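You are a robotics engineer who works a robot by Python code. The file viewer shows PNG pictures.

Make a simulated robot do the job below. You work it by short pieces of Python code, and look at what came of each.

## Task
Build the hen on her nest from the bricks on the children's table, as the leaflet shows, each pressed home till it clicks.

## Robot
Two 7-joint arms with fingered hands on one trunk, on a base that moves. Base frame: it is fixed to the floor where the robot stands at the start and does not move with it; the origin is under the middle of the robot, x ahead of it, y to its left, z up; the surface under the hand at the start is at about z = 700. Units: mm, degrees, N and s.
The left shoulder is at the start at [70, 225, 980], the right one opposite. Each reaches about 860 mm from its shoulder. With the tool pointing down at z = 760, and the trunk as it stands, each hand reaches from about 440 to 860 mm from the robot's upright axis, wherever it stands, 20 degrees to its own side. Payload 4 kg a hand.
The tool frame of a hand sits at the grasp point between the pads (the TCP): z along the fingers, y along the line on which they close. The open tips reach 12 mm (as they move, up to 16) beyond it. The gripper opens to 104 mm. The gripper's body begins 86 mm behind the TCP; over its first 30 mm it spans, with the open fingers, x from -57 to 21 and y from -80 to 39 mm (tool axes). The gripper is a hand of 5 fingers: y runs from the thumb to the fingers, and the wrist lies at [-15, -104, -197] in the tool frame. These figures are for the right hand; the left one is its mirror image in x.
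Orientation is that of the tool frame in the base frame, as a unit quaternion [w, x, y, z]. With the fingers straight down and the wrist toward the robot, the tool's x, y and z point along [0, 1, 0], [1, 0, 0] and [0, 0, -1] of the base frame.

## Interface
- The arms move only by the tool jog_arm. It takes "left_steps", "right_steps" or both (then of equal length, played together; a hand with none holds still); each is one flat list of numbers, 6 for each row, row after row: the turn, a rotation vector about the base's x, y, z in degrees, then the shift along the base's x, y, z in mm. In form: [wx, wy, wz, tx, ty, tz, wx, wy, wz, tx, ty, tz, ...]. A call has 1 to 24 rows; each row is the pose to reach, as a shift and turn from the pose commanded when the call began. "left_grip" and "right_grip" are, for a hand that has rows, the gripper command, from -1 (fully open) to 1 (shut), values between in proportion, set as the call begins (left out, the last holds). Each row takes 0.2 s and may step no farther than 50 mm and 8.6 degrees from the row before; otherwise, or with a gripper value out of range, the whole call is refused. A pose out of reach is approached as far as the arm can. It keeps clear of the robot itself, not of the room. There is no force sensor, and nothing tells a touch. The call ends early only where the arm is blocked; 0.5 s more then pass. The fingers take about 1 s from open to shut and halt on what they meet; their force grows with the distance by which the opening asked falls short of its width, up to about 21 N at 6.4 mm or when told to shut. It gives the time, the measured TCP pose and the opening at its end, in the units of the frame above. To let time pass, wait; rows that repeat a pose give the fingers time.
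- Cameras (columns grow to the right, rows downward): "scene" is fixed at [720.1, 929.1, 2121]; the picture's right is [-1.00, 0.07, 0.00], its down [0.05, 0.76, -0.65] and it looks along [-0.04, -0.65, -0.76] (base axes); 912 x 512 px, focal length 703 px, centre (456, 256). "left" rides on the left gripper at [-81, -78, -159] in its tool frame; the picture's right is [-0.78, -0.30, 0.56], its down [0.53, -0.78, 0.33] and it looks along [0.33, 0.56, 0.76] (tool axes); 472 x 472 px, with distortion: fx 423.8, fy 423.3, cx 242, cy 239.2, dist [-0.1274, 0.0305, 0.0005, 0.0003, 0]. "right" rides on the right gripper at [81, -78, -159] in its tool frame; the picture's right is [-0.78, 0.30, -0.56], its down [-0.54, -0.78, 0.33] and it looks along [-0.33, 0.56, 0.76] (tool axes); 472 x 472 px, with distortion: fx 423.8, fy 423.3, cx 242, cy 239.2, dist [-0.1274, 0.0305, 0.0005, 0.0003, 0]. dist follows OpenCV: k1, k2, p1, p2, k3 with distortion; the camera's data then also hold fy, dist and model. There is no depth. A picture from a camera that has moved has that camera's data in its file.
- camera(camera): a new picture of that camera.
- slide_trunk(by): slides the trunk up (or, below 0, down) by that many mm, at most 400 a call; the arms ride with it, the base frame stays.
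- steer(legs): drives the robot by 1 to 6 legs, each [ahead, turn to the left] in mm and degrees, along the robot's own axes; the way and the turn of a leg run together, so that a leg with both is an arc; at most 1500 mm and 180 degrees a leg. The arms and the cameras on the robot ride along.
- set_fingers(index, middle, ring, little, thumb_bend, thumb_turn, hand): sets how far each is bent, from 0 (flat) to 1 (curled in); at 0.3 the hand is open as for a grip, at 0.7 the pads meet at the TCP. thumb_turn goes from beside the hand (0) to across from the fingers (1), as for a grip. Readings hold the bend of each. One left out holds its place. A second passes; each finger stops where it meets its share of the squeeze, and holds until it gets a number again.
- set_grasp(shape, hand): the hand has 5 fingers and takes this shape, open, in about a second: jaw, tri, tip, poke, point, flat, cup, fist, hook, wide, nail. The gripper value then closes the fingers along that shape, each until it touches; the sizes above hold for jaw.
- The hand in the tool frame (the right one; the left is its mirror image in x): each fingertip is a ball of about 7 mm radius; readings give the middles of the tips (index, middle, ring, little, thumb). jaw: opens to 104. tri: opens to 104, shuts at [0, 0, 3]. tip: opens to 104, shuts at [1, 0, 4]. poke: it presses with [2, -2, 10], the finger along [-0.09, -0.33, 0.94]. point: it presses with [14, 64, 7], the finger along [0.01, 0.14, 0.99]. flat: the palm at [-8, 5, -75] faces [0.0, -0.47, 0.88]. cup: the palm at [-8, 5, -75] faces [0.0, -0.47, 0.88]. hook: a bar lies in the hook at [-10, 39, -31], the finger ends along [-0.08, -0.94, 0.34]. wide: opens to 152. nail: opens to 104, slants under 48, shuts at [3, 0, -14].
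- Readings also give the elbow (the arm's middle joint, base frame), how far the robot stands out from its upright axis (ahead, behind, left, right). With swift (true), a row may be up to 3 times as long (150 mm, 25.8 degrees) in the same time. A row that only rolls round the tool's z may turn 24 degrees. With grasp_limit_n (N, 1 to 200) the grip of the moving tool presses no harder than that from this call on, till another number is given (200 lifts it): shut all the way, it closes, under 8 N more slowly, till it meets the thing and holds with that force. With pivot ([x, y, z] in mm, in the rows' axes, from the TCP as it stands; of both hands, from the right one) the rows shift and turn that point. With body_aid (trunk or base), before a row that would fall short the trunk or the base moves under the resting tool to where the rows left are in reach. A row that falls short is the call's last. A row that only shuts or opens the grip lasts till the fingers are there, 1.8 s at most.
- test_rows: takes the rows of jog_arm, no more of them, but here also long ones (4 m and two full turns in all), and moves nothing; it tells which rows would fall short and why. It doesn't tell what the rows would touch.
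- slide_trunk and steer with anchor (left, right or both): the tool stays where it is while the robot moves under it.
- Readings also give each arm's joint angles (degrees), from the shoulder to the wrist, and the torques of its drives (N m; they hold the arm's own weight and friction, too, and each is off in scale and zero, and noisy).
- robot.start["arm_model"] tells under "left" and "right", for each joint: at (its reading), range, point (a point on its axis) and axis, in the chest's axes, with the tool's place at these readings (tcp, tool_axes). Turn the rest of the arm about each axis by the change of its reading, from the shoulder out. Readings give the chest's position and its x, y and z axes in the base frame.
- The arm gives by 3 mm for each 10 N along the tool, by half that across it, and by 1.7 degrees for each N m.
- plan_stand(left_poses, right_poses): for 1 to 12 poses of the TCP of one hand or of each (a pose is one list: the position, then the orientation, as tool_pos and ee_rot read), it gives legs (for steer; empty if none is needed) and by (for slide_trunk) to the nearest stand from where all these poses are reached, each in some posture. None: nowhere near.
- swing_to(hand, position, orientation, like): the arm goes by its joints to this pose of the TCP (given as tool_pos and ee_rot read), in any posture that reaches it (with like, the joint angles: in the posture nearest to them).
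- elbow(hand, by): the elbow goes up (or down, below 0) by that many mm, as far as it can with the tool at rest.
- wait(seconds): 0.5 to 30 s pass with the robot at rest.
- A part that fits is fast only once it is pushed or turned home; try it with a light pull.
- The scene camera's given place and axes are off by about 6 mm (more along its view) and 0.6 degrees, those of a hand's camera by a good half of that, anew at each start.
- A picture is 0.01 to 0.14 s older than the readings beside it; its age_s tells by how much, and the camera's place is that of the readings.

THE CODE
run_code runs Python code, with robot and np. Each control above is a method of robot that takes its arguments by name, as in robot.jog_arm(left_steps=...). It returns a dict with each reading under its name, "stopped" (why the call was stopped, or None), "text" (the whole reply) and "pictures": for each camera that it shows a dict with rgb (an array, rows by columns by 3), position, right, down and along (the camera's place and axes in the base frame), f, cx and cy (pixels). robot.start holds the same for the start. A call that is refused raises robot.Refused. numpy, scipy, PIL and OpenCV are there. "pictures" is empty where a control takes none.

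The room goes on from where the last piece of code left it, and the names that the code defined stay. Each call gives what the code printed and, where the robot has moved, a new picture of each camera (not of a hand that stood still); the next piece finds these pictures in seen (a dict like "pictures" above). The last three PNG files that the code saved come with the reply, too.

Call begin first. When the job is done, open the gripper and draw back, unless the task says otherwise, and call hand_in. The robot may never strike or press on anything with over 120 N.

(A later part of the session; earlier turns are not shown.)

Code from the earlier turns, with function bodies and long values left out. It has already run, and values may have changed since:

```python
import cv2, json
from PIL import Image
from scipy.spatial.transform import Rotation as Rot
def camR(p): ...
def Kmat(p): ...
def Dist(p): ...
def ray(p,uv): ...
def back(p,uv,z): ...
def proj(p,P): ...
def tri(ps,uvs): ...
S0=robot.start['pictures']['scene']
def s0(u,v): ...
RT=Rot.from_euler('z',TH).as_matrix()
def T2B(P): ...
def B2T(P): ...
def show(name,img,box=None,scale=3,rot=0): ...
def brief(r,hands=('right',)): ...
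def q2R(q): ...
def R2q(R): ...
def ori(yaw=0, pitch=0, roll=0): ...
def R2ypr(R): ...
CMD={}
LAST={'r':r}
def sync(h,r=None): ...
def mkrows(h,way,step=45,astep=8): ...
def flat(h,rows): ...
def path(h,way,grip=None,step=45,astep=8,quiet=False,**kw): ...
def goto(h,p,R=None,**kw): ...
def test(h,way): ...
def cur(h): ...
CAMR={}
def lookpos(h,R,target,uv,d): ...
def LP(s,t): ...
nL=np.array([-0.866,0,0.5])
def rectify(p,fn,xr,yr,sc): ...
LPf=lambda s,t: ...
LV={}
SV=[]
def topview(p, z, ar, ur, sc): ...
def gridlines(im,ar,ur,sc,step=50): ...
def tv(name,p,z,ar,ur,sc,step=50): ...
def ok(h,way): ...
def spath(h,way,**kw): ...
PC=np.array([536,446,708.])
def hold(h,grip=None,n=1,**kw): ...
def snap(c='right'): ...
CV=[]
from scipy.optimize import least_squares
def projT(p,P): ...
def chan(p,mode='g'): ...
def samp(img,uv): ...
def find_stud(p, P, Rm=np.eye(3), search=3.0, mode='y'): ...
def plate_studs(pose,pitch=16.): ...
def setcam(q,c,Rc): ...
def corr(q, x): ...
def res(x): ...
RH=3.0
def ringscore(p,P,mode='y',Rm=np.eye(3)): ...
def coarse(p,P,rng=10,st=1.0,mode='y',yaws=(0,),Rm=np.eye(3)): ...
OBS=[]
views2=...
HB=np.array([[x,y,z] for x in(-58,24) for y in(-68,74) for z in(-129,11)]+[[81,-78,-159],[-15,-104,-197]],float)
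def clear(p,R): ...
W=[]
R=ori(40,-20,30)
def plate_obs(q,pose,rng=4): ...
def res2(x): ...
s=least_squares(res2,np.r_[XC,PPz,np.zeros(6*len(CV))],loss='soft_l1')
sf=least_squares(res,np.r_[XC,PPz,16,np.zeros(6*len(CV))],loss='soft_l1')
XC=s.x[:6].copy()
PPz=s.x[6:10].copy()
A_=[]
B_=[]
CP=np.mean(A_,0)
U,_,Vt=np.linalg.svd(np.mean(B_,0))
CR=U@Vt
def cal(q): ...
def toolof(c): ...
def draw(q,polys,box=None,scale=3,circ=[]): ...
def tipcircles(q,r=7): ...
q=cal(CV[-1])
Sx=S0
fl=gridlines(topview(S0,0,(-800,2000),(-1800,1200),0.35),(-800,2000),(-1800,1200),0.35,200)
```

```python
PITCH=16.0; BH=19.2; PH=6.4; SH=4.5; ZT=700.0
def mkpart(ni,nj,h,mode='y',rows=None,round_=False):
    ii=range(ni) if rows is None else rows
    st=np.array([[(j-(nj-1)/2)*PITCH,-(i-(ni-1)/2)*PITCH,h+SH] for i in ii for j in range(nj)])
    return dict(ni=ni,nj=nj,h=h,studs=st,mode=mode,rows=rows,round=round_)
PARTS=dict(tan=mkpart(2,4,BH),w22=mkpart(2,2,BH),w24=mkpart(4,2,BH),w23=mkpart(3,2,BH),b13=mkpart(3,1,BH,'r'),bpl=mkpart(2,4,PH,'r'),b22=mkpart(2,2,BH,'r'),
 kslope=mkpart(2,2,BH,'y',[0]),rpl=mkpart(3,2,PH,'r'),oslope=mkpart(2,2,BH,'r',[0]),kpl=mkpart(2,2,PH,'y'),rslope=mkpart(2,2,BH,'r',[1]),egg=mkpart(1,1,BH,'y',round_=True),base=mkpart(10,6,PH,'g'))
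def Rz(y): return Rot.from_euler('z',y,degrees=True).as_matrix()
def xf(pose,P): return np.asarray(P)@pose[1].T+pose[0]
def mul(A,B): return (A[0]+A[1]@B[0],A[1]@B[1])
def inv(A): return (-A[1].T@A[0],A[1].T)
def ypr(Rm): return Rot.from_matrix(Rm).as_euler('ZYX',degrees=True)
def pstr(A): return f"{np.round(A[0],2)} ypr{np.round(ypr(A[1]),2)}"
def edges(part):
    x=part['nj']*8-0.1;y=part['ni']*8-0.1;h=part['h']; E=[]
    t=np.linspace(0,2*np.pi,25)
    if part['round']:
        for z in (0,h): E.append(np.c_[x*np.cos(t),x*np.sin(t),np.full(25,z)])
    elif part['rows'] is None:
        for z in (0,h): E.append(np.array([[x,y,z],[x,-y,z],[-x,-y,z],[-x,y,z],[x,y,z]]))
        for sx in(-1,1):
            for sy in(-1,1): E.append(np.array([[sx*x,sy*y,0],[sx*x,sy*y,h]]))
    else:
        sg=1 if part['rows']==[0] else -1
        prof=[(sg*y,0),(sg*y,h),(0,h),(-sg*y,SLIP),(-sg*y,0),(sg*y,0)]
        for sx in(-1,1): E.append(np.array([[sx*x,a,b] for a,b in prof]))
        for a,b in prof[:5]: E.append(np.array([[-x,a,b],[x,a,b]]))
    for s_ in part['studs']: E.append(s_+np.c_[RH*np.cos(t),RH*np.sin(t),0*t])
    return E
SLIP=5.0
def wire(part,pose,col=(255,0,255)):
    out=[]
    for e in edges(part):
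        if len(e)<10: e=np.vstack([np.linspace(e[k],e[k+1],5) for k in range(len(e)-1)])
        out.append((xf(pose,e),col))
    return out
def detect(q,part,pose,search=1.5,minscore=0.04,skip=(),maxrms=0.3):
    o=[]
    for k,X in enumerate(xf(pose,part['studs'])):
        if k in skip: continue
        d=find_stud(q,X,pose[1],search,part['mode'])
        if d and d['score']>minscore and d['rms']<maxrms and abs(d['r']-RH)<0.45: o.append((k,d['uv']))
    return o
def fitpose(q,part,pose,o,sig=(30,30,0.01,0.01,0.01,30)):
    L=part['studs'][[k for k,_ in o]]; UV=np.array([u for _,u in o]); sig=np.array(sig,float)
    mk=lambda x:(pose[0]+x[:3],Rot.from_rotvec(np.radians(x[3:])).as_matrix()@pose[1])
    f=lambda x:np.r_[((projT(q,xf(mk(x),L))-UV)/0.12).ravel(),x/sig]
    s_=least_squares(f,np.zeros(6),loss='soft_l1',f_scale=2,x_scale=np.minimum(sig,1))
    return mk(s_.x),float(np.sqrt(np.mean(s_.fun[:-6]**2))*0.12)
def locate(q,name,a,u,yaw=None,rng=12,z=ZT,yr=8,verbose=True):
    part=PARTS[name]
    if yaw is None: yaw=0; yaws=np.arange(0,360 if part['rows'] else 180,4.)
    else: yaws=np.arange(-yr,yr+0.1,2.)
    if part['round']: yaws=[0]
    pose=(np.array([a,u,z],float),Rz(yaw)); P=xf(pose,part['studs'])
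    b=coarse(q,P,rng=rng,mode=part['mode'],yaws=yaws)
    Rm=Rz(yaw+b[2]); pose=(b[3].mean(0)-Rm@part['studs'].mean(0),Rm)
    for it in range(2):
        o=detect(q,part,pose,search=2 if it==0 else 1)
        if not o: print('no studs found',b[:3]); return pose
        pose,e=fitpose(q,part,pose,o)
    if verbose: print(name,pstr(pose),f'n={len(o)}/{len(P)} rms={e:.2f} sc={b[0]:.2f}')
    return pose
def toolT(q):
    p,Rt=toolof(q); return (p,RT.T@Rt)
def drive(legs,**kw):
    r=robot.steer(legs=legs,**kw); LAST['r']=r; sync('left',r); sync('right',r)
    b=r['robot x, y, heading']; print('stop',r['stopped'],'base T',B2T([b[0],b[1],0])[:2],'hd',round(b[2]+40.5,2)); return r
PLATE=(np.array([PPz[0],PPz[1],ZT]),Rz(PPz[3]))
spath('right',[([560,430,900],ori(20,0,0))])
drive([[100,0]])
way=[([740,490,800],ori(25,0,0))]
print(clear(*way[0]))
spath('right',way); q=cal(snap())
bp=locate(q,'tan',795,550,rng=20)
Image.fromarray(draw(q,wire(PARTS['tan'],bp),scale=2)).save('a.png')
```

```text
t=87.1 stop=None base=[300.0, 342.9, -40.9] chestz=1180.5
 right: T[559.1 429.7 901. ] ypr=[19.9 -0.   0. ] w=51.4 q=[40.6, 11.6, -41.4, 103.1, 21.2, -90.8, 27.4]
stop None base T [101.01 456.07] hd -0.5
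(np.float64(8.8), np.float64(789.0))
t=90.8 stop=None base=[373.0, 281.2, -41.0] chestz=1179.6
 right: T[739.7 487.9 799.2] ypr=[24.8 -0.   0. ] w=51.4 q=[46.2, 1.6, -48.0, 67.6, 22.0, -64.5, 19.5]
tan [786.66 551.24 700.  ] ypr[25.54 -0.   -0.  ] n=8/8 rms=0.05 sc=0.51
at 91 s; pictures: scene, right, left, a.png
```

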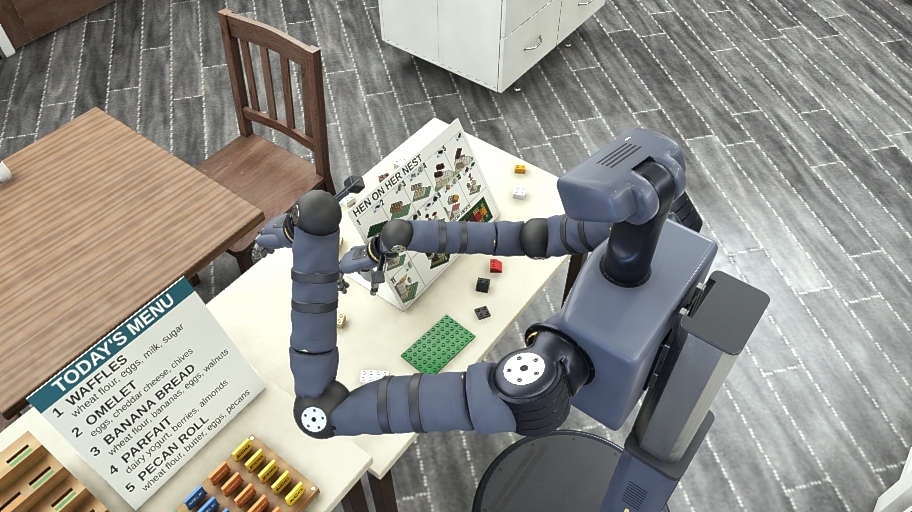

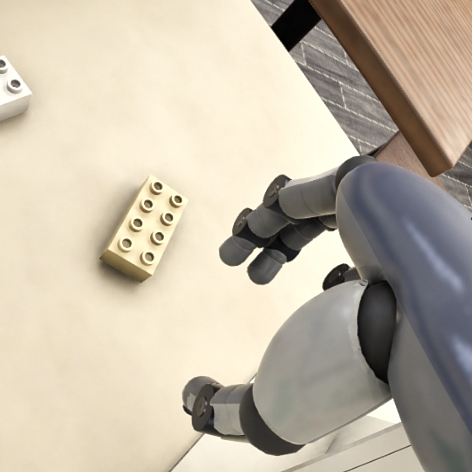

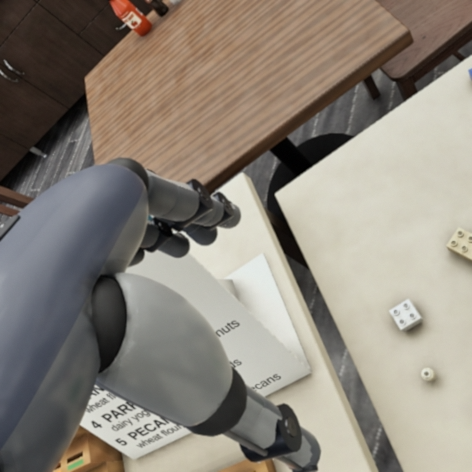

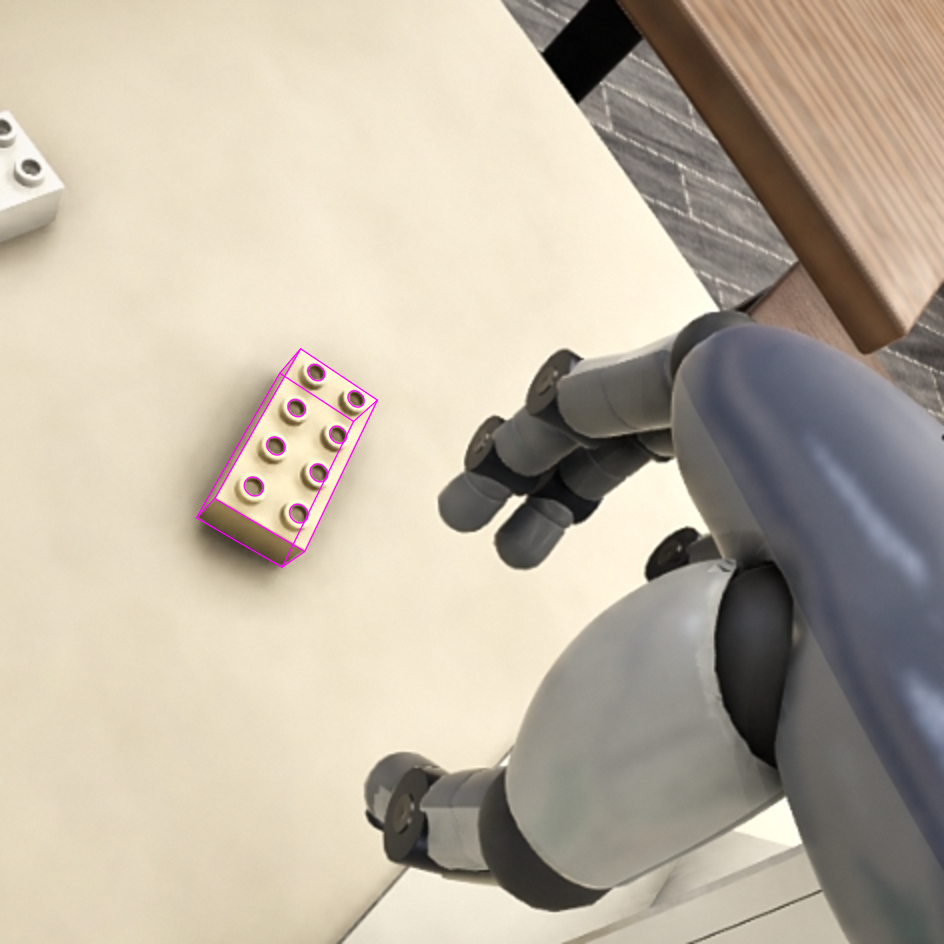

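```python
X,e=tri([cal(CV[0]),cal(CV[6]),cal(CV[-1])],[(211,121),(211,202),(224,300)]); print('BL',B2T(X),e)
X,e=tri([cal(LV[(330,55)])],[(190,326)]) if 0 else (back(cal(LV[(330,55)]),(190,326),701)[0],0); print('BR',B2T(X))
for zz in (955,960,965): print('TR',B2T(back(cal(SV[3]),(213,361),zz)[0]), 'top',B2T(back(cal(SV[3]),(0,240),zz)[0]))
AM=robot.start['arm_model']
def fk(h,qd):
    m=AM[h]; Rc=np.eye(3); t=np.zeros(3); P=[]; Ax=[]
    for k in range(7):
        p=Rc@m['point'][k]+t; ax=Rc@(np.array(m['axis'][k])/np.linalg.norm(m['axis'][k])); P.append(p); Ax.append(ax)
        Rk=Rot.from_rotvec(ax*np.radians(qd[k]-m['at'][k])).as_matrix()
        Rc=Rk@Rc; t=Rk@(t-p)+p
    return Rc@m['tcp']+t, Rc@np.array(m['tool_axes']).T, np.array(P), np.array(Ax)
def chestT(r=None):
    r=r or LAST['r']; return (B2T(r['chest position']),RT.T@np.array(r['chest axes']).T)
def ik(h,q0,p,Rt,ch):
    pc=ch[1].T@(p-ch[0]); Rc=ch[1].T@Rt; qd=np.array(q0,float); rg=np.array(AM[h]['range'])
    for it in range(60):
        t,R_,P,Ax=fk(h,qd)
        e=np.r_[pc-t,200*Rot.from_matrix(Rc@R_.T).as_rotvec()]
        if np.linalg.norm(e)<0.3: break
        J=np.vstack([np.cross(Ax,t-P).T,200*Ax.T]); e*=min(1,40/np.linalg.norm(e))
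        qd=np.clip(qd+np.degrees(J.T@np.linalg.solve(J@J.T+100*np.eye(6),e)),rg[:,0],rg[:,1])
    return qd,np.linalg.norm(e),xf(ch,P)
r=LAST['r']; t,R_,P,Ax=fk('right',r['right_joint angles']); ch=chestT()
print(xf(ch,t),B2T(r['right_tool_pos']),xf(ch,P),B2T(r['right_elbow']))
```

```text
BL [663.04 425.33 702.29] [2.1701830492540104, 0.4739623357251725, 1.6926382043978447]
BR [657.36   5.26 701.  ]
TR [809.75  -3.99 955.  ] top [810.71 175.97 955.  ]
TR [808.04  -1.56 960.  ] top [808.99 175.39 960.  ]
TR [806.34   0.87 965.  ] top [807.26 174.81 965.  ]
[740.19 488.86 799.88] [739.67 487.87 799.2 ] [[ 169.85  298.12 1179.69]
 [ 169.01  228.12 1179.69]
 [ 240.43  224.51 1111.13]
 [ 416.8   230.83  960.71]
 [ 498.32  290.76  961.24]
 [ 651.16  431.55  997.  ]
 [ 681.3   445.42  953.17]] [417.27 230.66 964.8 ]
at 91 s; pictures: none, as the robot has not moved
```

```python
LO=np.array([657.4,5,702.]); LE1=np.array([3.6,420,0]); LE1=LE1/np.linalg.norm(LE1); LE2=np.array([0.5,-0.004,0.866])
def dleaf(P):
    d=P-LO; s_=np.clip(d@LE1,-3,423); t=np.clip(d@LE2,0,299)
    return np.linalg.norm(d-np.outer(s_,LE1)-np.outer(t,LE2),axis=1)
HS=np.array([[8,50,0,10],[-9,50,0,10],[0,-50,0,10],[-45,42,-55,18],[-15,45,-55,18],[8,45,-55,16],[-10,60,-25,12],[10,60,-25,12],[-38,0,-95,24],[0,0,-95,24],[-35,-40,-120,25],[0,-40,-120,25],[0,-55,-30,14],[5,-45,-70,20],[-15,-71,-153,40],[85,-88,-170,30],[35,-85,-165,16],[-40,-5,-60,16]],float)
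def body(h,p,Rt,P):
    S=HS.copy()
    if h=='left': S[:,0]*=-1
    C=[S[:,:3]@Rt.T+p]; r_=[S[:,3]]
    for A,B,ra,rb in ((P[5],P[3],46,52),(P[3],P[1],52,60)):
        t=np.linspace(0,1,9); C.append(A+np.outer(t,B-A)); r_.append(ra+(rb-ra)*t)
    return np.vstack(C),np.concatenate(r_)
def clr(h,way,q0=None,ch=None):
    rows=mkrows(h,way,25,8); qd=LAST['r'][h+'_joint angles'] if q0 is None else q0; ch=ch or chestT(); best=(999,)
    for n,(p,R) in enumerate(rows):
        qd,e,P=ik(h,qd,B2T(p),RT.T@R,ch); C,r_=body(h,B2T(p),RT.T@R,P); d=dleaf(C)-r_
        if d.min()<best[0]: best=(round(float(d.min()),1),int(d.argmin()),n,len(rows))
    return best
def spath(h,way,minclr=15,**kw):
    if not ok(h,way): raise RuntimeError('not in reach')
    c=clr(h,way)
    if c[0]<minclr: print('leaflet clearance',c); raise RuntimeError('too close')
    if not kw.get('quiet'): print('clr',c)
    return path(h,way,**kw)
def sgo(p,R=None,h='right',**kw): return spath(h,[(np.array(p,float),R)],**kw)
def gw(w): return float(np.clip(1-w/52,-1,1))
print(clr('right',[([786.7,551.2,760],ori(25.5)),([786.7,551.2,717],ori(25.5))]))
sgo([786.7,551.2,750],ori(25.5),grip=gw(84))
q=cal(snap()); bp=locate(q,'tan',*bp[0][:2],yaw=25.5,rng=4); print(toolT(q)[0])
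```

```text
(19.8, 8, 0, 6)
clr (19.8, 8, 0, 4)
t=92.0 stop=None base=[373.0, 281.2, -41.0] chestz=1179.3
 right: T[789.2 550.2 750.3] ypr=[25.4 -0.1  0.1] w=82.2 q=[61.4, -17.5, -59.1, 18.4, 37.0, -39.0, 12.6]
tan [784.74 555.34 700.  ] ypr[25.46  0.   -0.  ] n=1/8 rms=0.00 sc=0.09
[789.01 549.32 750.35]
at 92 s; pictures: scene, right
```

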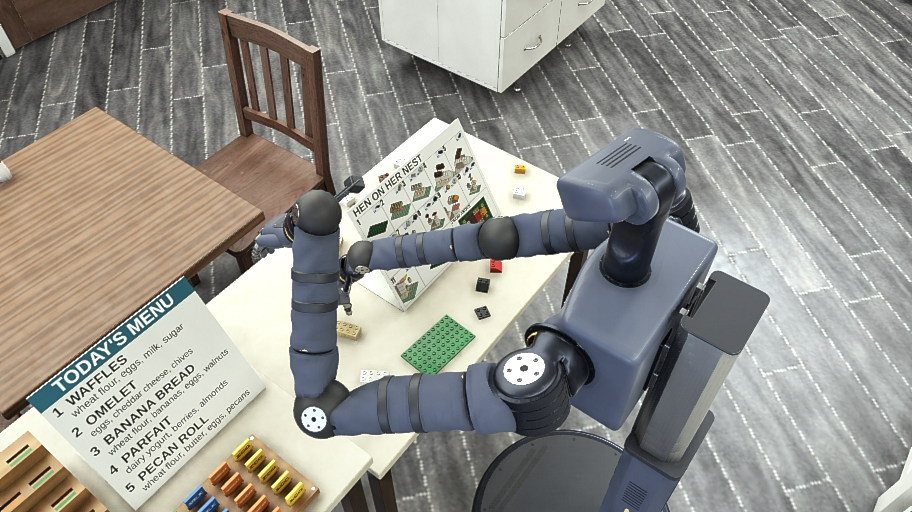

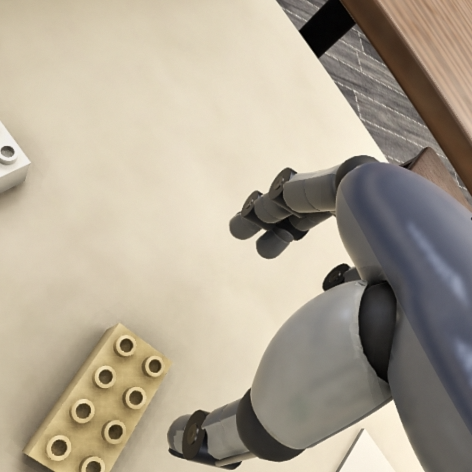

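```python
a=np.array(Image.fromarray(S0['rgb']).crop((280,240,460,440)).resize((720,800),Image.BICUBIC)); b=np.array(Image.fromarray(seen['scene']['rgb']).crop((280,240,460,440)).resize((720,800),Image.BICUBIC))
Image.fromarray(np.hstack([a,b])).save('a.png')
X=B2T(back(q,(108,408),723.7)[0]); print(X)
bp=locate(q,'tan',X[0],X[1],rng=12)
print(B2T(back(seen['scene'],(347,329),715)[0]),B2T(back(S0,(331,319),715)[0]))
print(LAST['r']['text'])
```

```text
[732.62 552.05 723.7 ]
tan [734.31 552.83 700.  ] ypr[17.11 -0.   -0.  ] n=7/8 rms=0.07 sc=0.56
[738.35 545.95 715.  ] [789.91 547.24 715.  ]
time: 92.0
left_tool_pos: [948.0, 91.9, 1152.4]
left_ee_rot: [0.001, 0.911, 0.413, -0.001]
left_width: 103.8
left_shape: jaw
left_bend: [0.3, 0.3, 0.3, 0.3, 0.3, 0.97]
left_fingertips: [[-6.5, 58.3, 2.9], [11.7, 58.7, 3.8], [28.0, 60.6, -0.6], [42.9, 57.0, -19.1], [-0.1, -58.9, 1.8]]
left_joint angles: [71.5, 36.1, -29.3, 105.6, 50.7, -115.3, 36.6]
left_joint torques: [16.28, 2.9, 6.37, 1.49, -0.34, 0.75, 0.02]
left_elbow: [894.8, 370.4, 1108.4]
right_tool_pos: [957.4, -94.2, 750.3]
right_ee_rot: [-0.001, 0.794, 0.608, 0.0]
right_width: 82.2
right_shape: tri
right_bend: [0.38, 0.38, 0.95, 0.96, 0.39, 0.99]
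right_fingertips: [[8.4, 48.8, 3.6], [-8.6, 48.9, 4.4], [-25.0, -7.6, -55.3], [-36.1, -7.9, -62.2], [-0.2, -49.7, 2.4]]
right_joint angles: [61.4, -17.5, -59.1, 18.4, 37.0, -39.0, 12.6]
right_joint torques: [16.32, -3.29, 1.41, 6.27, 0.01, 0.41, 0.03]
right_elbow: [559.3, -31.6, 1039.3]
right joints allow a turn about the tool's z of: [10.0, 0.0]
trunk travel left (down, up): [-675.0, 265.0]
robot x, y, heading: [373.0, 281.2, -41.0]
stands out: [761.0, 270.0, 491.0, 308.0]
chest position: [372.1, 278.6, 1179.3]
chest axes: [[0.7525, -0.6586, -0.0002], [0.6586, 0.7525, 0.0004], [-0.0001, -0.0004, 1.0]]
at 92 s; pictures: a.png
```

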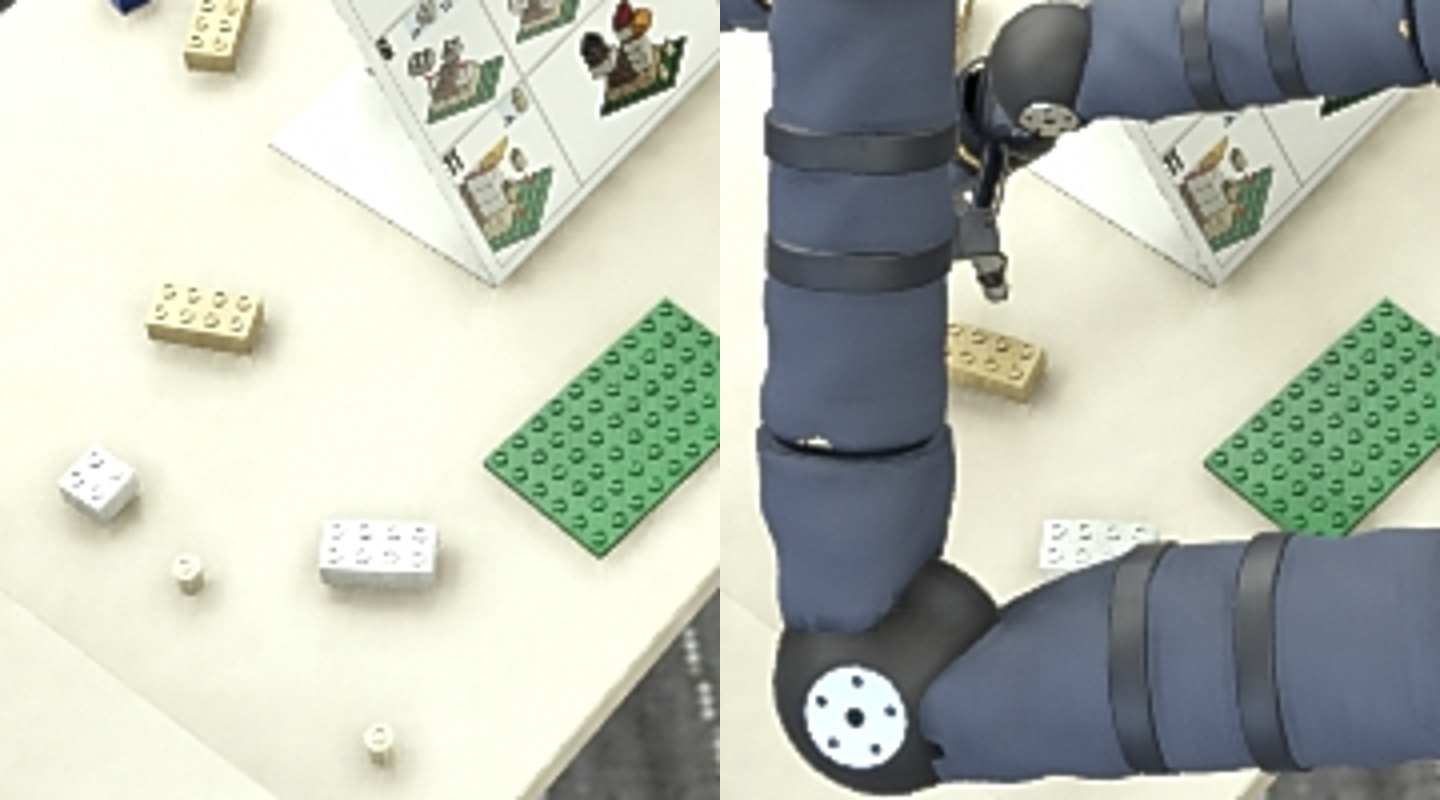

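```python
sgo([734.3,552.8,765],ori(17.1),step=15)
q=cal(snap()); bp=locate(q,'tan',*bp[0][:2],yaw=17,rng=4); print(toolT(q)[0])
sgo([734.3,552.8,742],ori(17.1),step=12)
q=cal(snap()); bp=locate(q,'tan',*bp[0][:2],yaw=17,rng=4); print(toolT(q)[0])
```

```text
clr (52.9, 10, 0, 3)
t=93.3 stop=None base=[373.0, 281.2, -41.0] chestz=1179.1
 right: T[737.7 552.1 763.4] ypr=[17.  -0.  -0.3] w=82.2 q=[61.9, -3.3, -83.6, 53.6, 33.7, -53.6, 52.0]
tan [736.21 552.86 700.  ] ypr[17.09  0.    0.  ] n=8/8 rms=0.08 sc=0.65
[736.93 551.91 763.71]
clr (65.0, 10, 0, 1)
t=94.1 stop=None base=[373.0, 281.2, -41.0] chestz=1179.2
 right: T[736.1 553.2 740.6] ypr=[17.1 -0.  -0.3] w=82.2 q=[59.9, -4.9, -83.9, 49.1, 32.6, -50.2, 51.2]
tan [735.31 553.56 700.  ] ypr[17.07 -0.   -0.  ] n=8/8 rms=0.10 sc=0.65
[735.43 552.7  740.54]
at 94 s; pictures: scene, right
```

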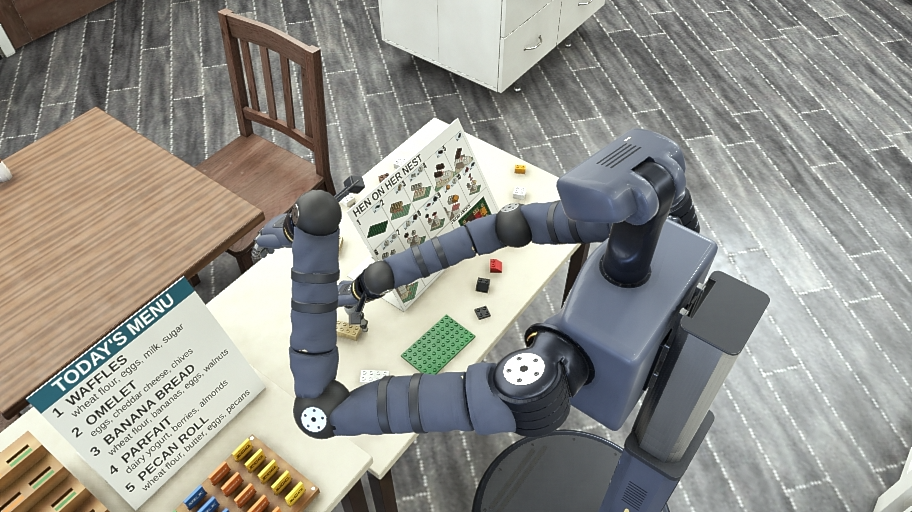

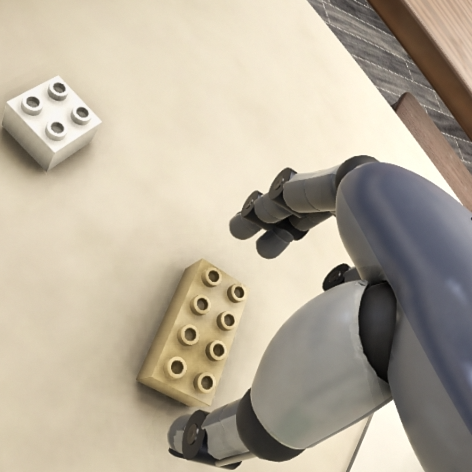

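```python
def rel(d=(0,0,0),rv=(0,0,0),h='right',**kw):
    # shift and turn (table axes) from the commanded pose
    R=Rot.from_rotvec(RT@np.radians(rv)).as_matrix()@CMD[h][1]
    return path(h,[(cur(h)+np.array(d,float),R)],**kw)
def zoom(q,polys=[],name='a.png',box=(120,200,340,440),scale=4):
    im=draw(q,polys,box,scale); 
    if name: Image.fromarray(im).save(name)
    return im
tl=toolT(q); d=bp[0]+[0,0,17]-tl[0]; print(d)
rel(d,step=8)
q=cal(snap()); tl=toolT(q); bp=locate(q,'tan',*bp[0][:2],yaw=17,rng=3); 
o=detect(q,PARTS['tan'],bp); b6,e=fitpose(q,PARTS['tan'],bp,o,sig=(30,30,30,0.3,0.3,30)); print('free z',pstr(b6),e,'tool',tl[0], 'rel',tl[0]-b6[0])
z1=zoom(q,wire(PARTS['tan'],bp)+tipcircles(q),None)
r=hold('right',1,grasp_limit_n=15); brief(r); print(r['right_fingertips'])
q=cal(snap()); tl=toolT(q); o=detect(q,PARTS['tan'],bp,search=3); b6,e=fitpose(q,PARTS['tan'],bp,o,sig=(30,30,30,30,30,30)); print(len(o),pstr(b6),e,'rel',tl[0]-b6[0])
z2=zoom(q,wire(PARTS['tan'],b6)+tipcircles(q),None,scale=4)
Image.fromarray(np.hstack([z1,z2])).resize((1320,720),Image.LANCZOS).save('a.png')
```

```text
[ -0.12   0.86 -23.53]
t=95.1 stop=None base=[373.0, 281.2, -41.0] chestz=1179.2
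 right: T[735.2 554.3 718.3] ypr=[17.1 -0.2 -0.3] w=82.2 q=[58.2, -7.2, -84.0, 43.7, 31.8, -46.7, 50.3]
tan [734.42 553.13 700.  ] ypr[17.04 -0.   -0.  ] n=8/8 rms=0.06 sc=0.67
free z [734.22 553.18 700.27] ypr[16.98  0.12 -0.07] 0.03970014996282114 tool [734.54 554.15 718.03] rel [ 0.31  0.97 17.76]
t=96.4 stop=None base=[373.0, 281.2, -41.0] chestz=1179.2
 right: T[735.1 554.4 718.2] ypr=[17.1 -0.2 -0.3] w=59.3 q=[58.2, -7.2, -84.0, 43.7, 31.8, -46.7, 50.4]
[[8.6, 37.2, 4.1], [-8.4, 37.0, 3.6], [-24.9, -6.5, -56.9], [-36.3, -8.0, -62.9], [0.1, -36.9, 2.3]]
8 [734.7  553.38 700.2 ] ypr[16.8  -0.05 -0.44] 0.05183773359170865 rel [-0.31  0.99 17.73]
at 96 s; pictures: scene, right, a.png
```

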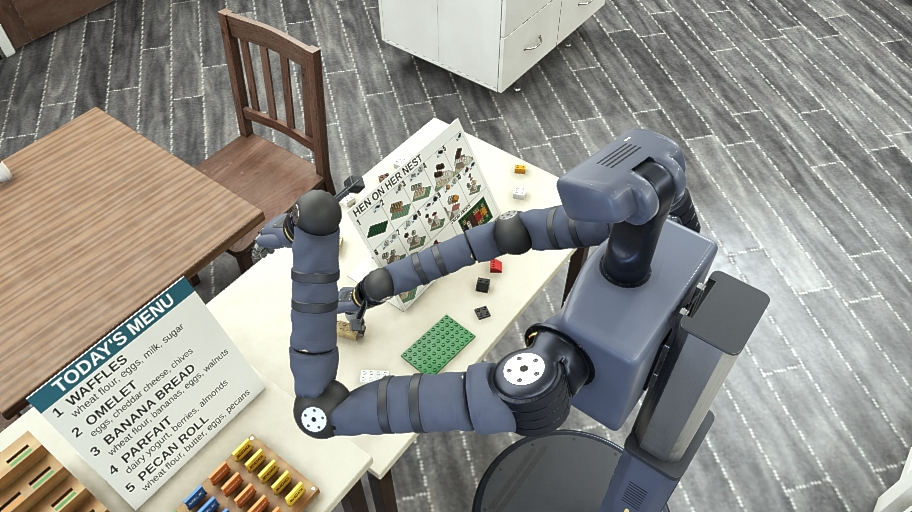

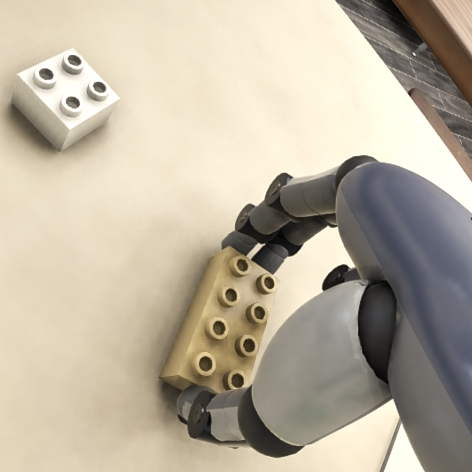

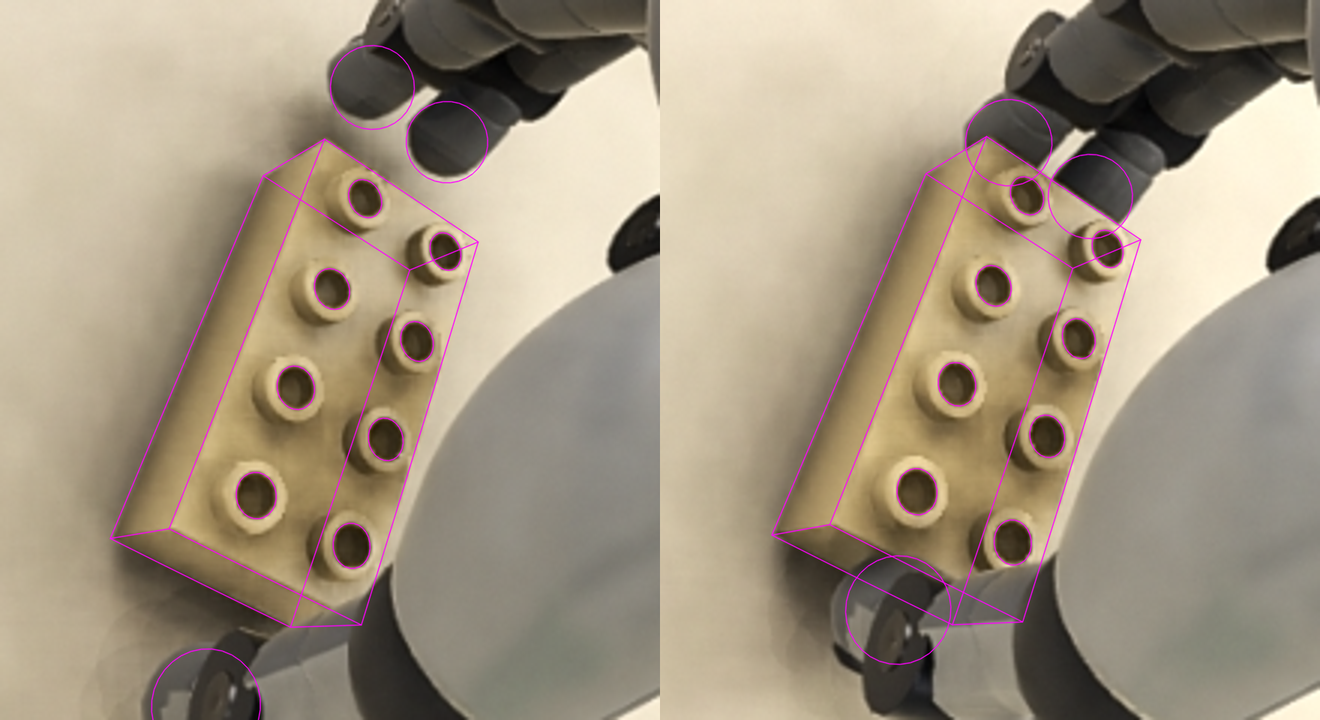

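```python
def slot(ic,jc,lev): return (np.array([(jc-2.5)*16,-(ic-4.5)*16,PH+lev*PH]),np.eye(3))
STRUCT=[('base',(np.zeros(3),np.eye(3)))]
def hitbox(part,pose,P,C):
    # do segments P->C cross the part's box?
    A=xf(inv(pose),P); B=xf(inv(pose),C); d=B-A; d[np.abs(d)<1e-9]=1e-9
    lo=np.array([-part['nj']*8-2,-part['ni']*8-2,-0.5]); hi=np.array([part['nj']*8+2,part['ni']*8+2,part['h']+2.5])
    t0=(lo-A)/d; t1=(hi-A)/d
    tn=np.minimum(t0,t1).max(1); tf=np.maximum(t0,t1).min(1)
    return (tn<tf)&(tf>0)&(tn<1)
def struct_obs(q,pl,held=None,search=1.5):
    C=B2T(q['position']); L=[];o=[]
    boxes=[(PARTS[n],mul(pl,lp)) for n,lp in STRUCT[1:]]+([held] if held else [])
    for m,(n,lp) in enumerate(STRUCT):
        part=PARTS[n]; ps=mul(pl,lp); X=xf(ps,part['studs']); hid=np.zeros(len(X),bool)
        for bpart,bpose in boxes: hid|=hitbox(bpart,bpose,X,C)
        for k,uv in detect(q,part,ps,search=search,skip=set(np.where(hid)[0]),minscore=0.06):
            o.append((len(L),uv)); L.append(xf(lp,part['studs'][k]))
    return dict(studs=np.array(L)),o
def fit_plate(q,held=None,search=3.0,verbose=True):
    global PLATE
    pl=(np.r_[PLATE[0][:2],ZT],Rz(ypr(PLATE[1])[0])); p0=pl
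    for it in range(2):
        mdl,o=struct_obs(q,pl,held,search if it==0 else 1.0)
        if len(o)<2: print('plate: too few studs',len(o)); return p0
        for _ in range(2):
            pl,e=fitpose(q,mdl,p0,o,sig=(10,10,0.7,0.12,0.12,1.0))
            er=np.linalg.norm(projT(q,xf(pl,mdl['studs'][[k for k,_ in o]]))-np.array([u for _,u in o]),axis=1)
            o=[x for x,e_ in zip(o,er) if e_<max(0.7,2.5*np.median(er))]
    if verbose: print(' plate',pstr(pl),f'n={len(o)} rms={e:.2f}')
    return pl
HELD={}
def fit_held(q,search=2.0,sig=(3,3,3,2,2,3),verbose=True,update=True):
    part=PARTS[HELD['name']]; tl=toolT(q); p0=mul(tl,HELD['pose']); ps=p0
    for it in range(2):
        o=detect(q,part,ps,search=search if it==0 else 1.0,skip=HELD.get('skip',()))
        if not o: print(' held: no studs'); return p0
        ps,e=fitpose(q,part,p0,o,sig=sig)
    new=mul(inv(tl),ps)
    if verbose: print(f" held n={[k for k,_ in o]} rms={e:.2f} moved in hand",np.round(ps[0]-p0[0],2),np.round(np.degrees(Rot.from_matrix(ps[1]@p0[1].T).as_rotvec()),2))
    if update: HELD['pose']=new
    return ps
def measure(tgt,dz=0,**kw):
    q=cal(snap()); hp=fit_held(q,**kw); pl=fit_plate(q,(PARTS[HELD['name']],hp))
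    T=mul(pl,tgt); e=mul(inv(T),hp)
    print(' brick vs slot',pstr(e),' tool-cmd',np.round(toolT(q)[0]-cur('right'),1))
    M.update(q=q,hp=hp,pl=pl,T=T,e=e); return e
M={}
def correct(dz,gain=1.0,rot=True,step=10,**kw):
    # move so that the held brick comes dz above its slot
    T=M['T']; hp=M['hp']; tl=toolT(M['q'])
    want=(T[0]+[0,0,dz],T[1] if rot else hp[1])
    nt=mul(want,mul(inv(hp),tl))
    d=nt[0]-tl[0]; rv=np.degrees(Rot.from_matrix(nt[1]@tl[1].T).as_rotvec())
    d[:2]*=gain
    return rel(d,rv*gain,step=step,quiet=True,**kw)
def over(tgt,dz):
    T=mul(PLATE,tgt); nt=mul((T[0]+[0,0,dz],T[1]),inv(HELD['pose'])); return (nt[0],RT@nt[1])
def view(name='a.png',box=(60,150,340,472),scale=3):
    return zoom(M['q'],wire(PARTS[HELD['name']],M['hp'])+wire(PARTS[HELD['name']],M['T'],(0,255,255))[:1],name,box,scale)
HELD.update(name='tan',pose=mul(inv(tl),b6),skip=())
rel([0,0,50],step=12)
tgt=slot(5.5,2.5,0)
spath('right',[over(tgt,50)],step=25)
measure(tgt); PLATE=M['pl']
correct(14); measure(tgt); view()
```

```text
t=97.9 stop=None base=[373.0, 281.2, -41.0] chestz=1177.9
 right: T[735.6 553.9 766.3] ypr=[17.1 -0.  -0.3] w=57.5 q=[62.3, -3.4, -83.8, 53.8, 34.2, -54.0, 52.0]
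clr (32.2, 3, 3, 10)
t=100.4 stop=None base=[373.0, 281.2, -41.0] chestz=1178.6
 right: T[530.9 440.3 771.7] ypr=[-5.2 -0.2  0.2] w=57.5 q=[48.3, 21.3, -87.5, 112.3, 12.4, -93.9, 91.8]
 held n=[0, 1, 2, 3, 4, 5, 6, 7] rms=0.04 moved in hand [ 0.53 -0.35 -0.09] [-0.26 -0.06  1.03]
 plate [531.54 454.86 699.29] ypr[-5.64  0.1  -0.08] n=38 rms=0.05
 brick vs slot [ 0.97 -0.2  48.51] ypr[ 1.16 -0.2  -0.22]  tool-cmd [ 0.3  0.1 -2.1]
 held n=[0, 1, 2, 3, 4, 5, 6, 7] rms=0.04 moved in hand [ 0.01 -0.02 -0.04] [-0.    0.    0.02]
 plate [532.28 454.46 699.86] ypr[-5.6  -0.04 -0.06] n=30 rms=0.07
 brick vs slot [ 0.9   0.65 14.3 ] ypr[-0.21  0.39  0.19]  tool-cmd [ 2.   0.2 -1.2]
at 102 s; pictures: scene, right, a.png
```

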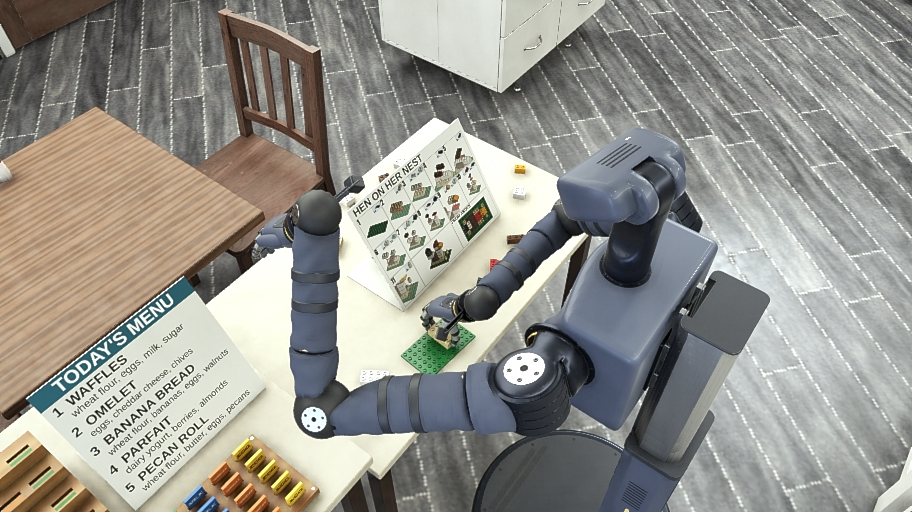

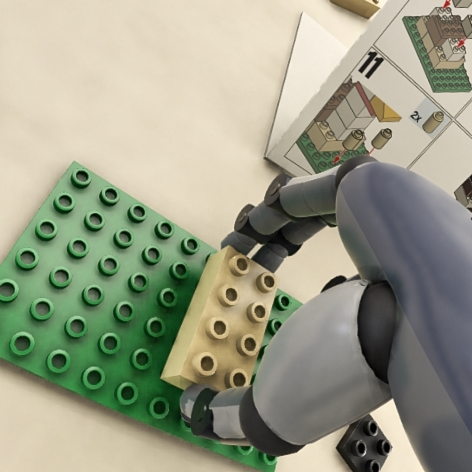

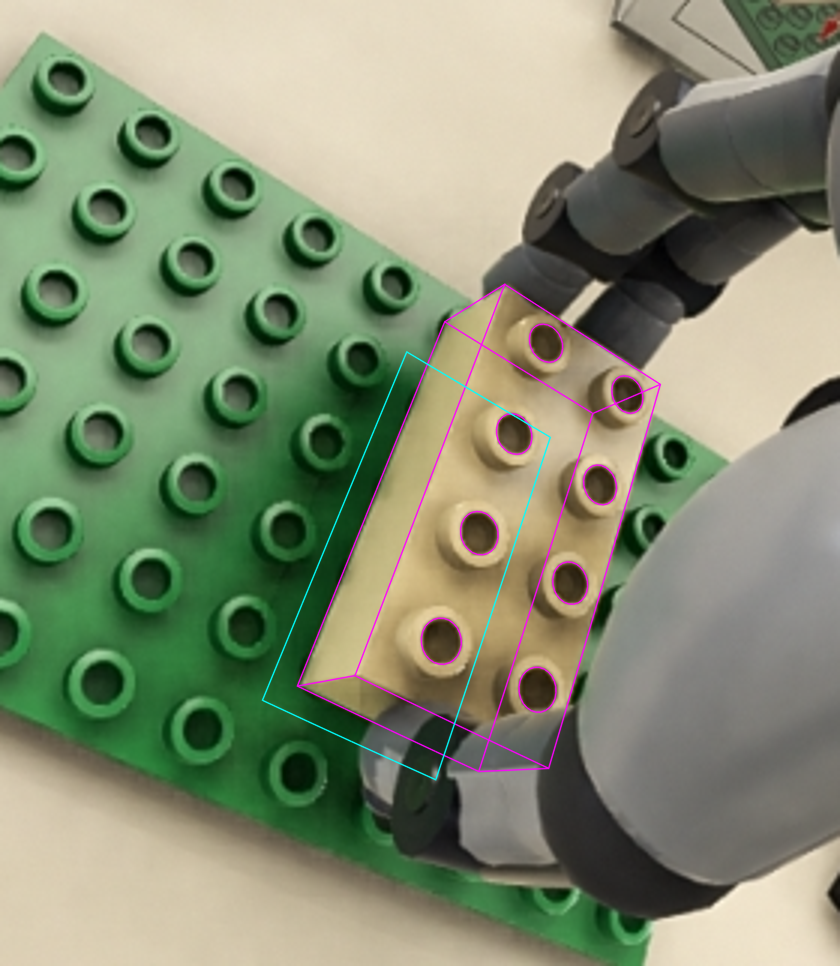

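```python
correct(8,step=4); measure(tgt)
correct(6,step=4); e=measure(tgt)
if np.hypot(*e[0][:2])>0.4: correct(6,step=4); e=measure(tgt)
for k in range(3):
    rel([0,0,-2],quiet=True); e=measure(tgt)
view(box=(100,200,320,460))
```

```text
held n=[0, 1, 2, 3, 4, 5, 6, 7] rms=0.05 moved in hand [-0.04  0.03 -0.  ] [ 0.04  0.02 -0.17]
 plate [532.29 454.   700.33] ypr[-5.66 -0.1  -0.02] n=30 rms=0.10
 brick vs slot [-0.34 -1.02  8.9 ] ypr[-0.37  0.07 -0.09]  tool-cmd [ 1.6 -1.3  0.2]
 held n=[0, 1, 2, 3, 4, 5, 6, 7] rms=0.03 moved in hand [-0.14  0.51 -0.21] [ 0.91  0.06 -0.83]
 plate [532.2  455.08 699.72] ypr[-5.65 -0.11 -0.02] n=31 rms=0.10
 brick vs slot [-0.13  0.27  4.65] ypr[-0.73 -0.09  1.07]  tool-cmd [ 1.5 -0.4 -1.6]
 held n=[0, 1, 2, 3, 4, 5, 6, 7] rms=0.05 moved in hand [ 0.   -0.35  0.11] [-0.23  0.07  0.85]
 plate [533.09 455.18 700.15] ypr[-5.69 -0.09 -0.01] n=31 rms=0.09
 brick vs slot [-0.02 -0.14  3.78] ypr[ 0.12 -0.04  0.84]  tool-cmd [ 2.4 -0.4 -0.1]
 held n=[0, 1, 2, 3, 4, 5, 6, 7] rms=0.05 moved in hand [-0.12 -0.24  0.24] [-0.76  0.21 -0.05]
 plate [532.99 455.22 700.18] ypr[-5.66 -0.07 -0.05] n=31 rms=0.09
 brick vs slot [-0.03 -0.17  3.49] ypr[0.03 0.06 0.12]  tool-cmd [ 2.4 -0.2  1.4]
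 held n=[0, 1, 2, 3, 4, 5, 6, 7] rms=0.04 moved in hand [-0.05 -0.15  0.21] [-0.36 -0.03  0.06]
 plate [532.37 454.89 700.38] ypr[-5.64 -0.1  -0.03] n=31 rms=0.09
 brick vs slot [-0.01 -0.14  3.38] ypr[ 0.06 -0.07 -0.23]  tool-cmd [ 1.9 -0.3  3.3]
at 105 s; pictures: scene, right, a.png
```

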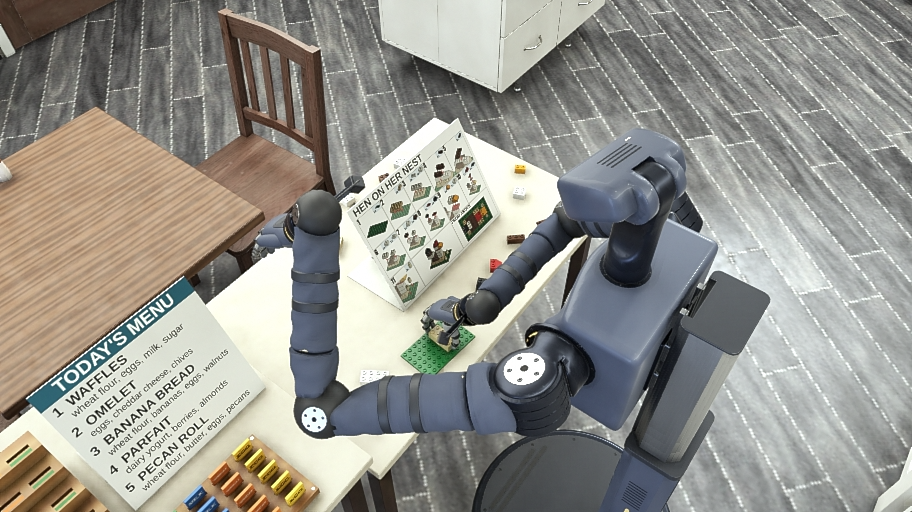

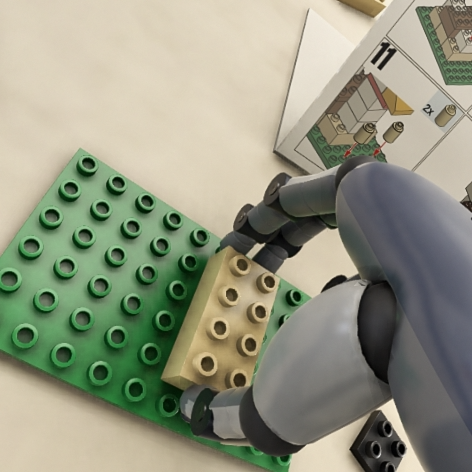

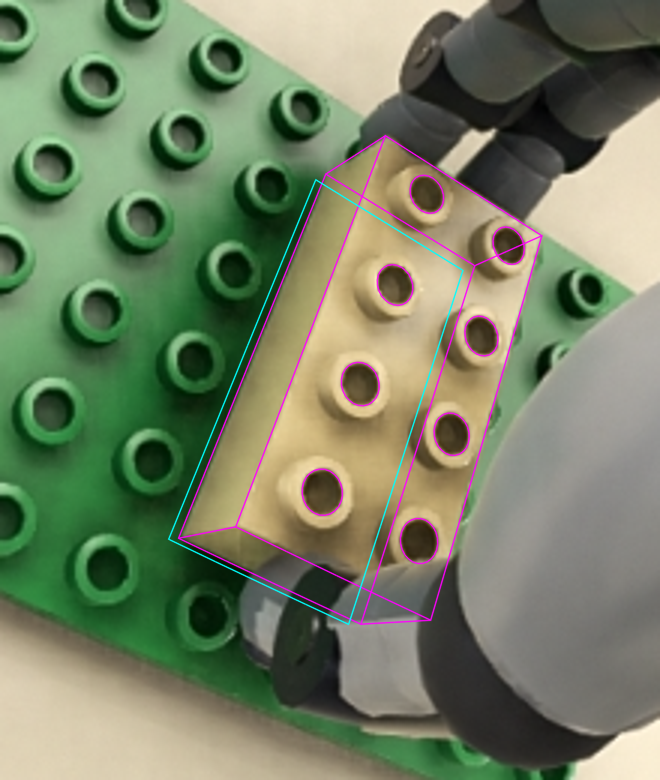

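```python
hold('right',1,grasp_limit_n=200)
for k in range(6):
    rel([0,0,-2],quiet=True); e=measure(tgt)
    if e[0][2]<0.6: break
print(LAST['r']['right_fingertips'],LAST['r']['right_width'])
view(box=(100,200,320,460))
```

```text
held n=[0, 1, 2, 3, 4, 5, 6, 7] rms=0.03 moved in hand [ 0.01 -0.27  0.29] [-0.4  -0.03 -0.12]
 plate [532.29 454.67 700.21] ypr[-5.58 -0.06  0.01] n=31 rms=0.08
 brick vs slot [ 0.07 -0.2   3.1 ] ypr[ 0.   -0.23 -0.54]  tool-cmd [ 1.9 -0.4  4.5]
 held n=[0, 1, 2, 3, 4, 5, 6, 7] rms=0.02 moved in hand [-0.06 -0.09  0.33] [-0.34 -0.05  0.05]
 plate [532.26 454.62 700.11] ypr[-5.58 -0.08 -0.02] n=31 rms=0.07
 brick vs slot [ 0.06 -0.19  3.09] ypr[ 0.06 -0.38 -0.84]  tool-cmd [ 1.8 -0.3  6.1]
 held n=[0, 1, 2, 3, 4, 5, 6, 7] rms=0.05 moved in hand [-0.19 -0.18  0.39] [-0.63  0.18 -0.03]
 plate [532.66 454.84 700.25] ypr[-5.65 -0.09 -0.01] n=30 rms=0.07
 brick vs slot [-0.08 -0.11  3.06] ypr[ 0.03 -0.31 -1.46]  tool-cmd [2.3 0.1 7.8]
 held n=[0, 1, 2, 3, 4, 5, 6, 7] rms=0.05 moved in hand [-0.05 -0.54  0.15] [-1.87 -0.15 -0.06]
 plate [532.26 455.1  700.35] ypr[-5.67 -0.07 -0.07] n=31 rms=0.08
 brick vs slot [ 0.08 -0.35  2.03] ypr[ 0.04 -0.72 -3.23]  tool-cmd [2.  0.7 8.7]
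 held n=[0, 1, 2, 3, 4, 5, 6, 7] rms=0.03 moved in hand [-0.17  0.17  0.17] [1.1  0.14 0.05]
 plate [532.44 455.39 700.21] ypr[-5.7  -0.09  0.02] n=31 rms=0.07
 brick vs slot [ 0.05 -0.29  0.8 ] ypr[ 0.06 -0.44 -2.19]  tool-cmd [2.4 0.8 9.2]
 held n=[0, 1, 2, 3, 4, 5, 6, 7] rms=0.07 moved in hand [ 0.07 -0.01  0.15] [1.06 0.11 0.17]
 plate [532.22 455.3  700.47] ypr[-5.68 -0.13  0.07] n=31 rms=0.07
 brick vs slot [ 0.08 -0.27  0.28] ypr[ 0.13 -0.22 -1.06]  tool-cmd [ 2.1  0.7 10.8]
[[9.0, 36.5, 3.4], [-8.9, 35.9, 3.2], [-24.9, -3.4, -64.7], [-37.4, -5.0, -69.4], [-0.8, -37.1, 3.0]] 54.8
at 108 s; pictures: scene, right, a.png
```

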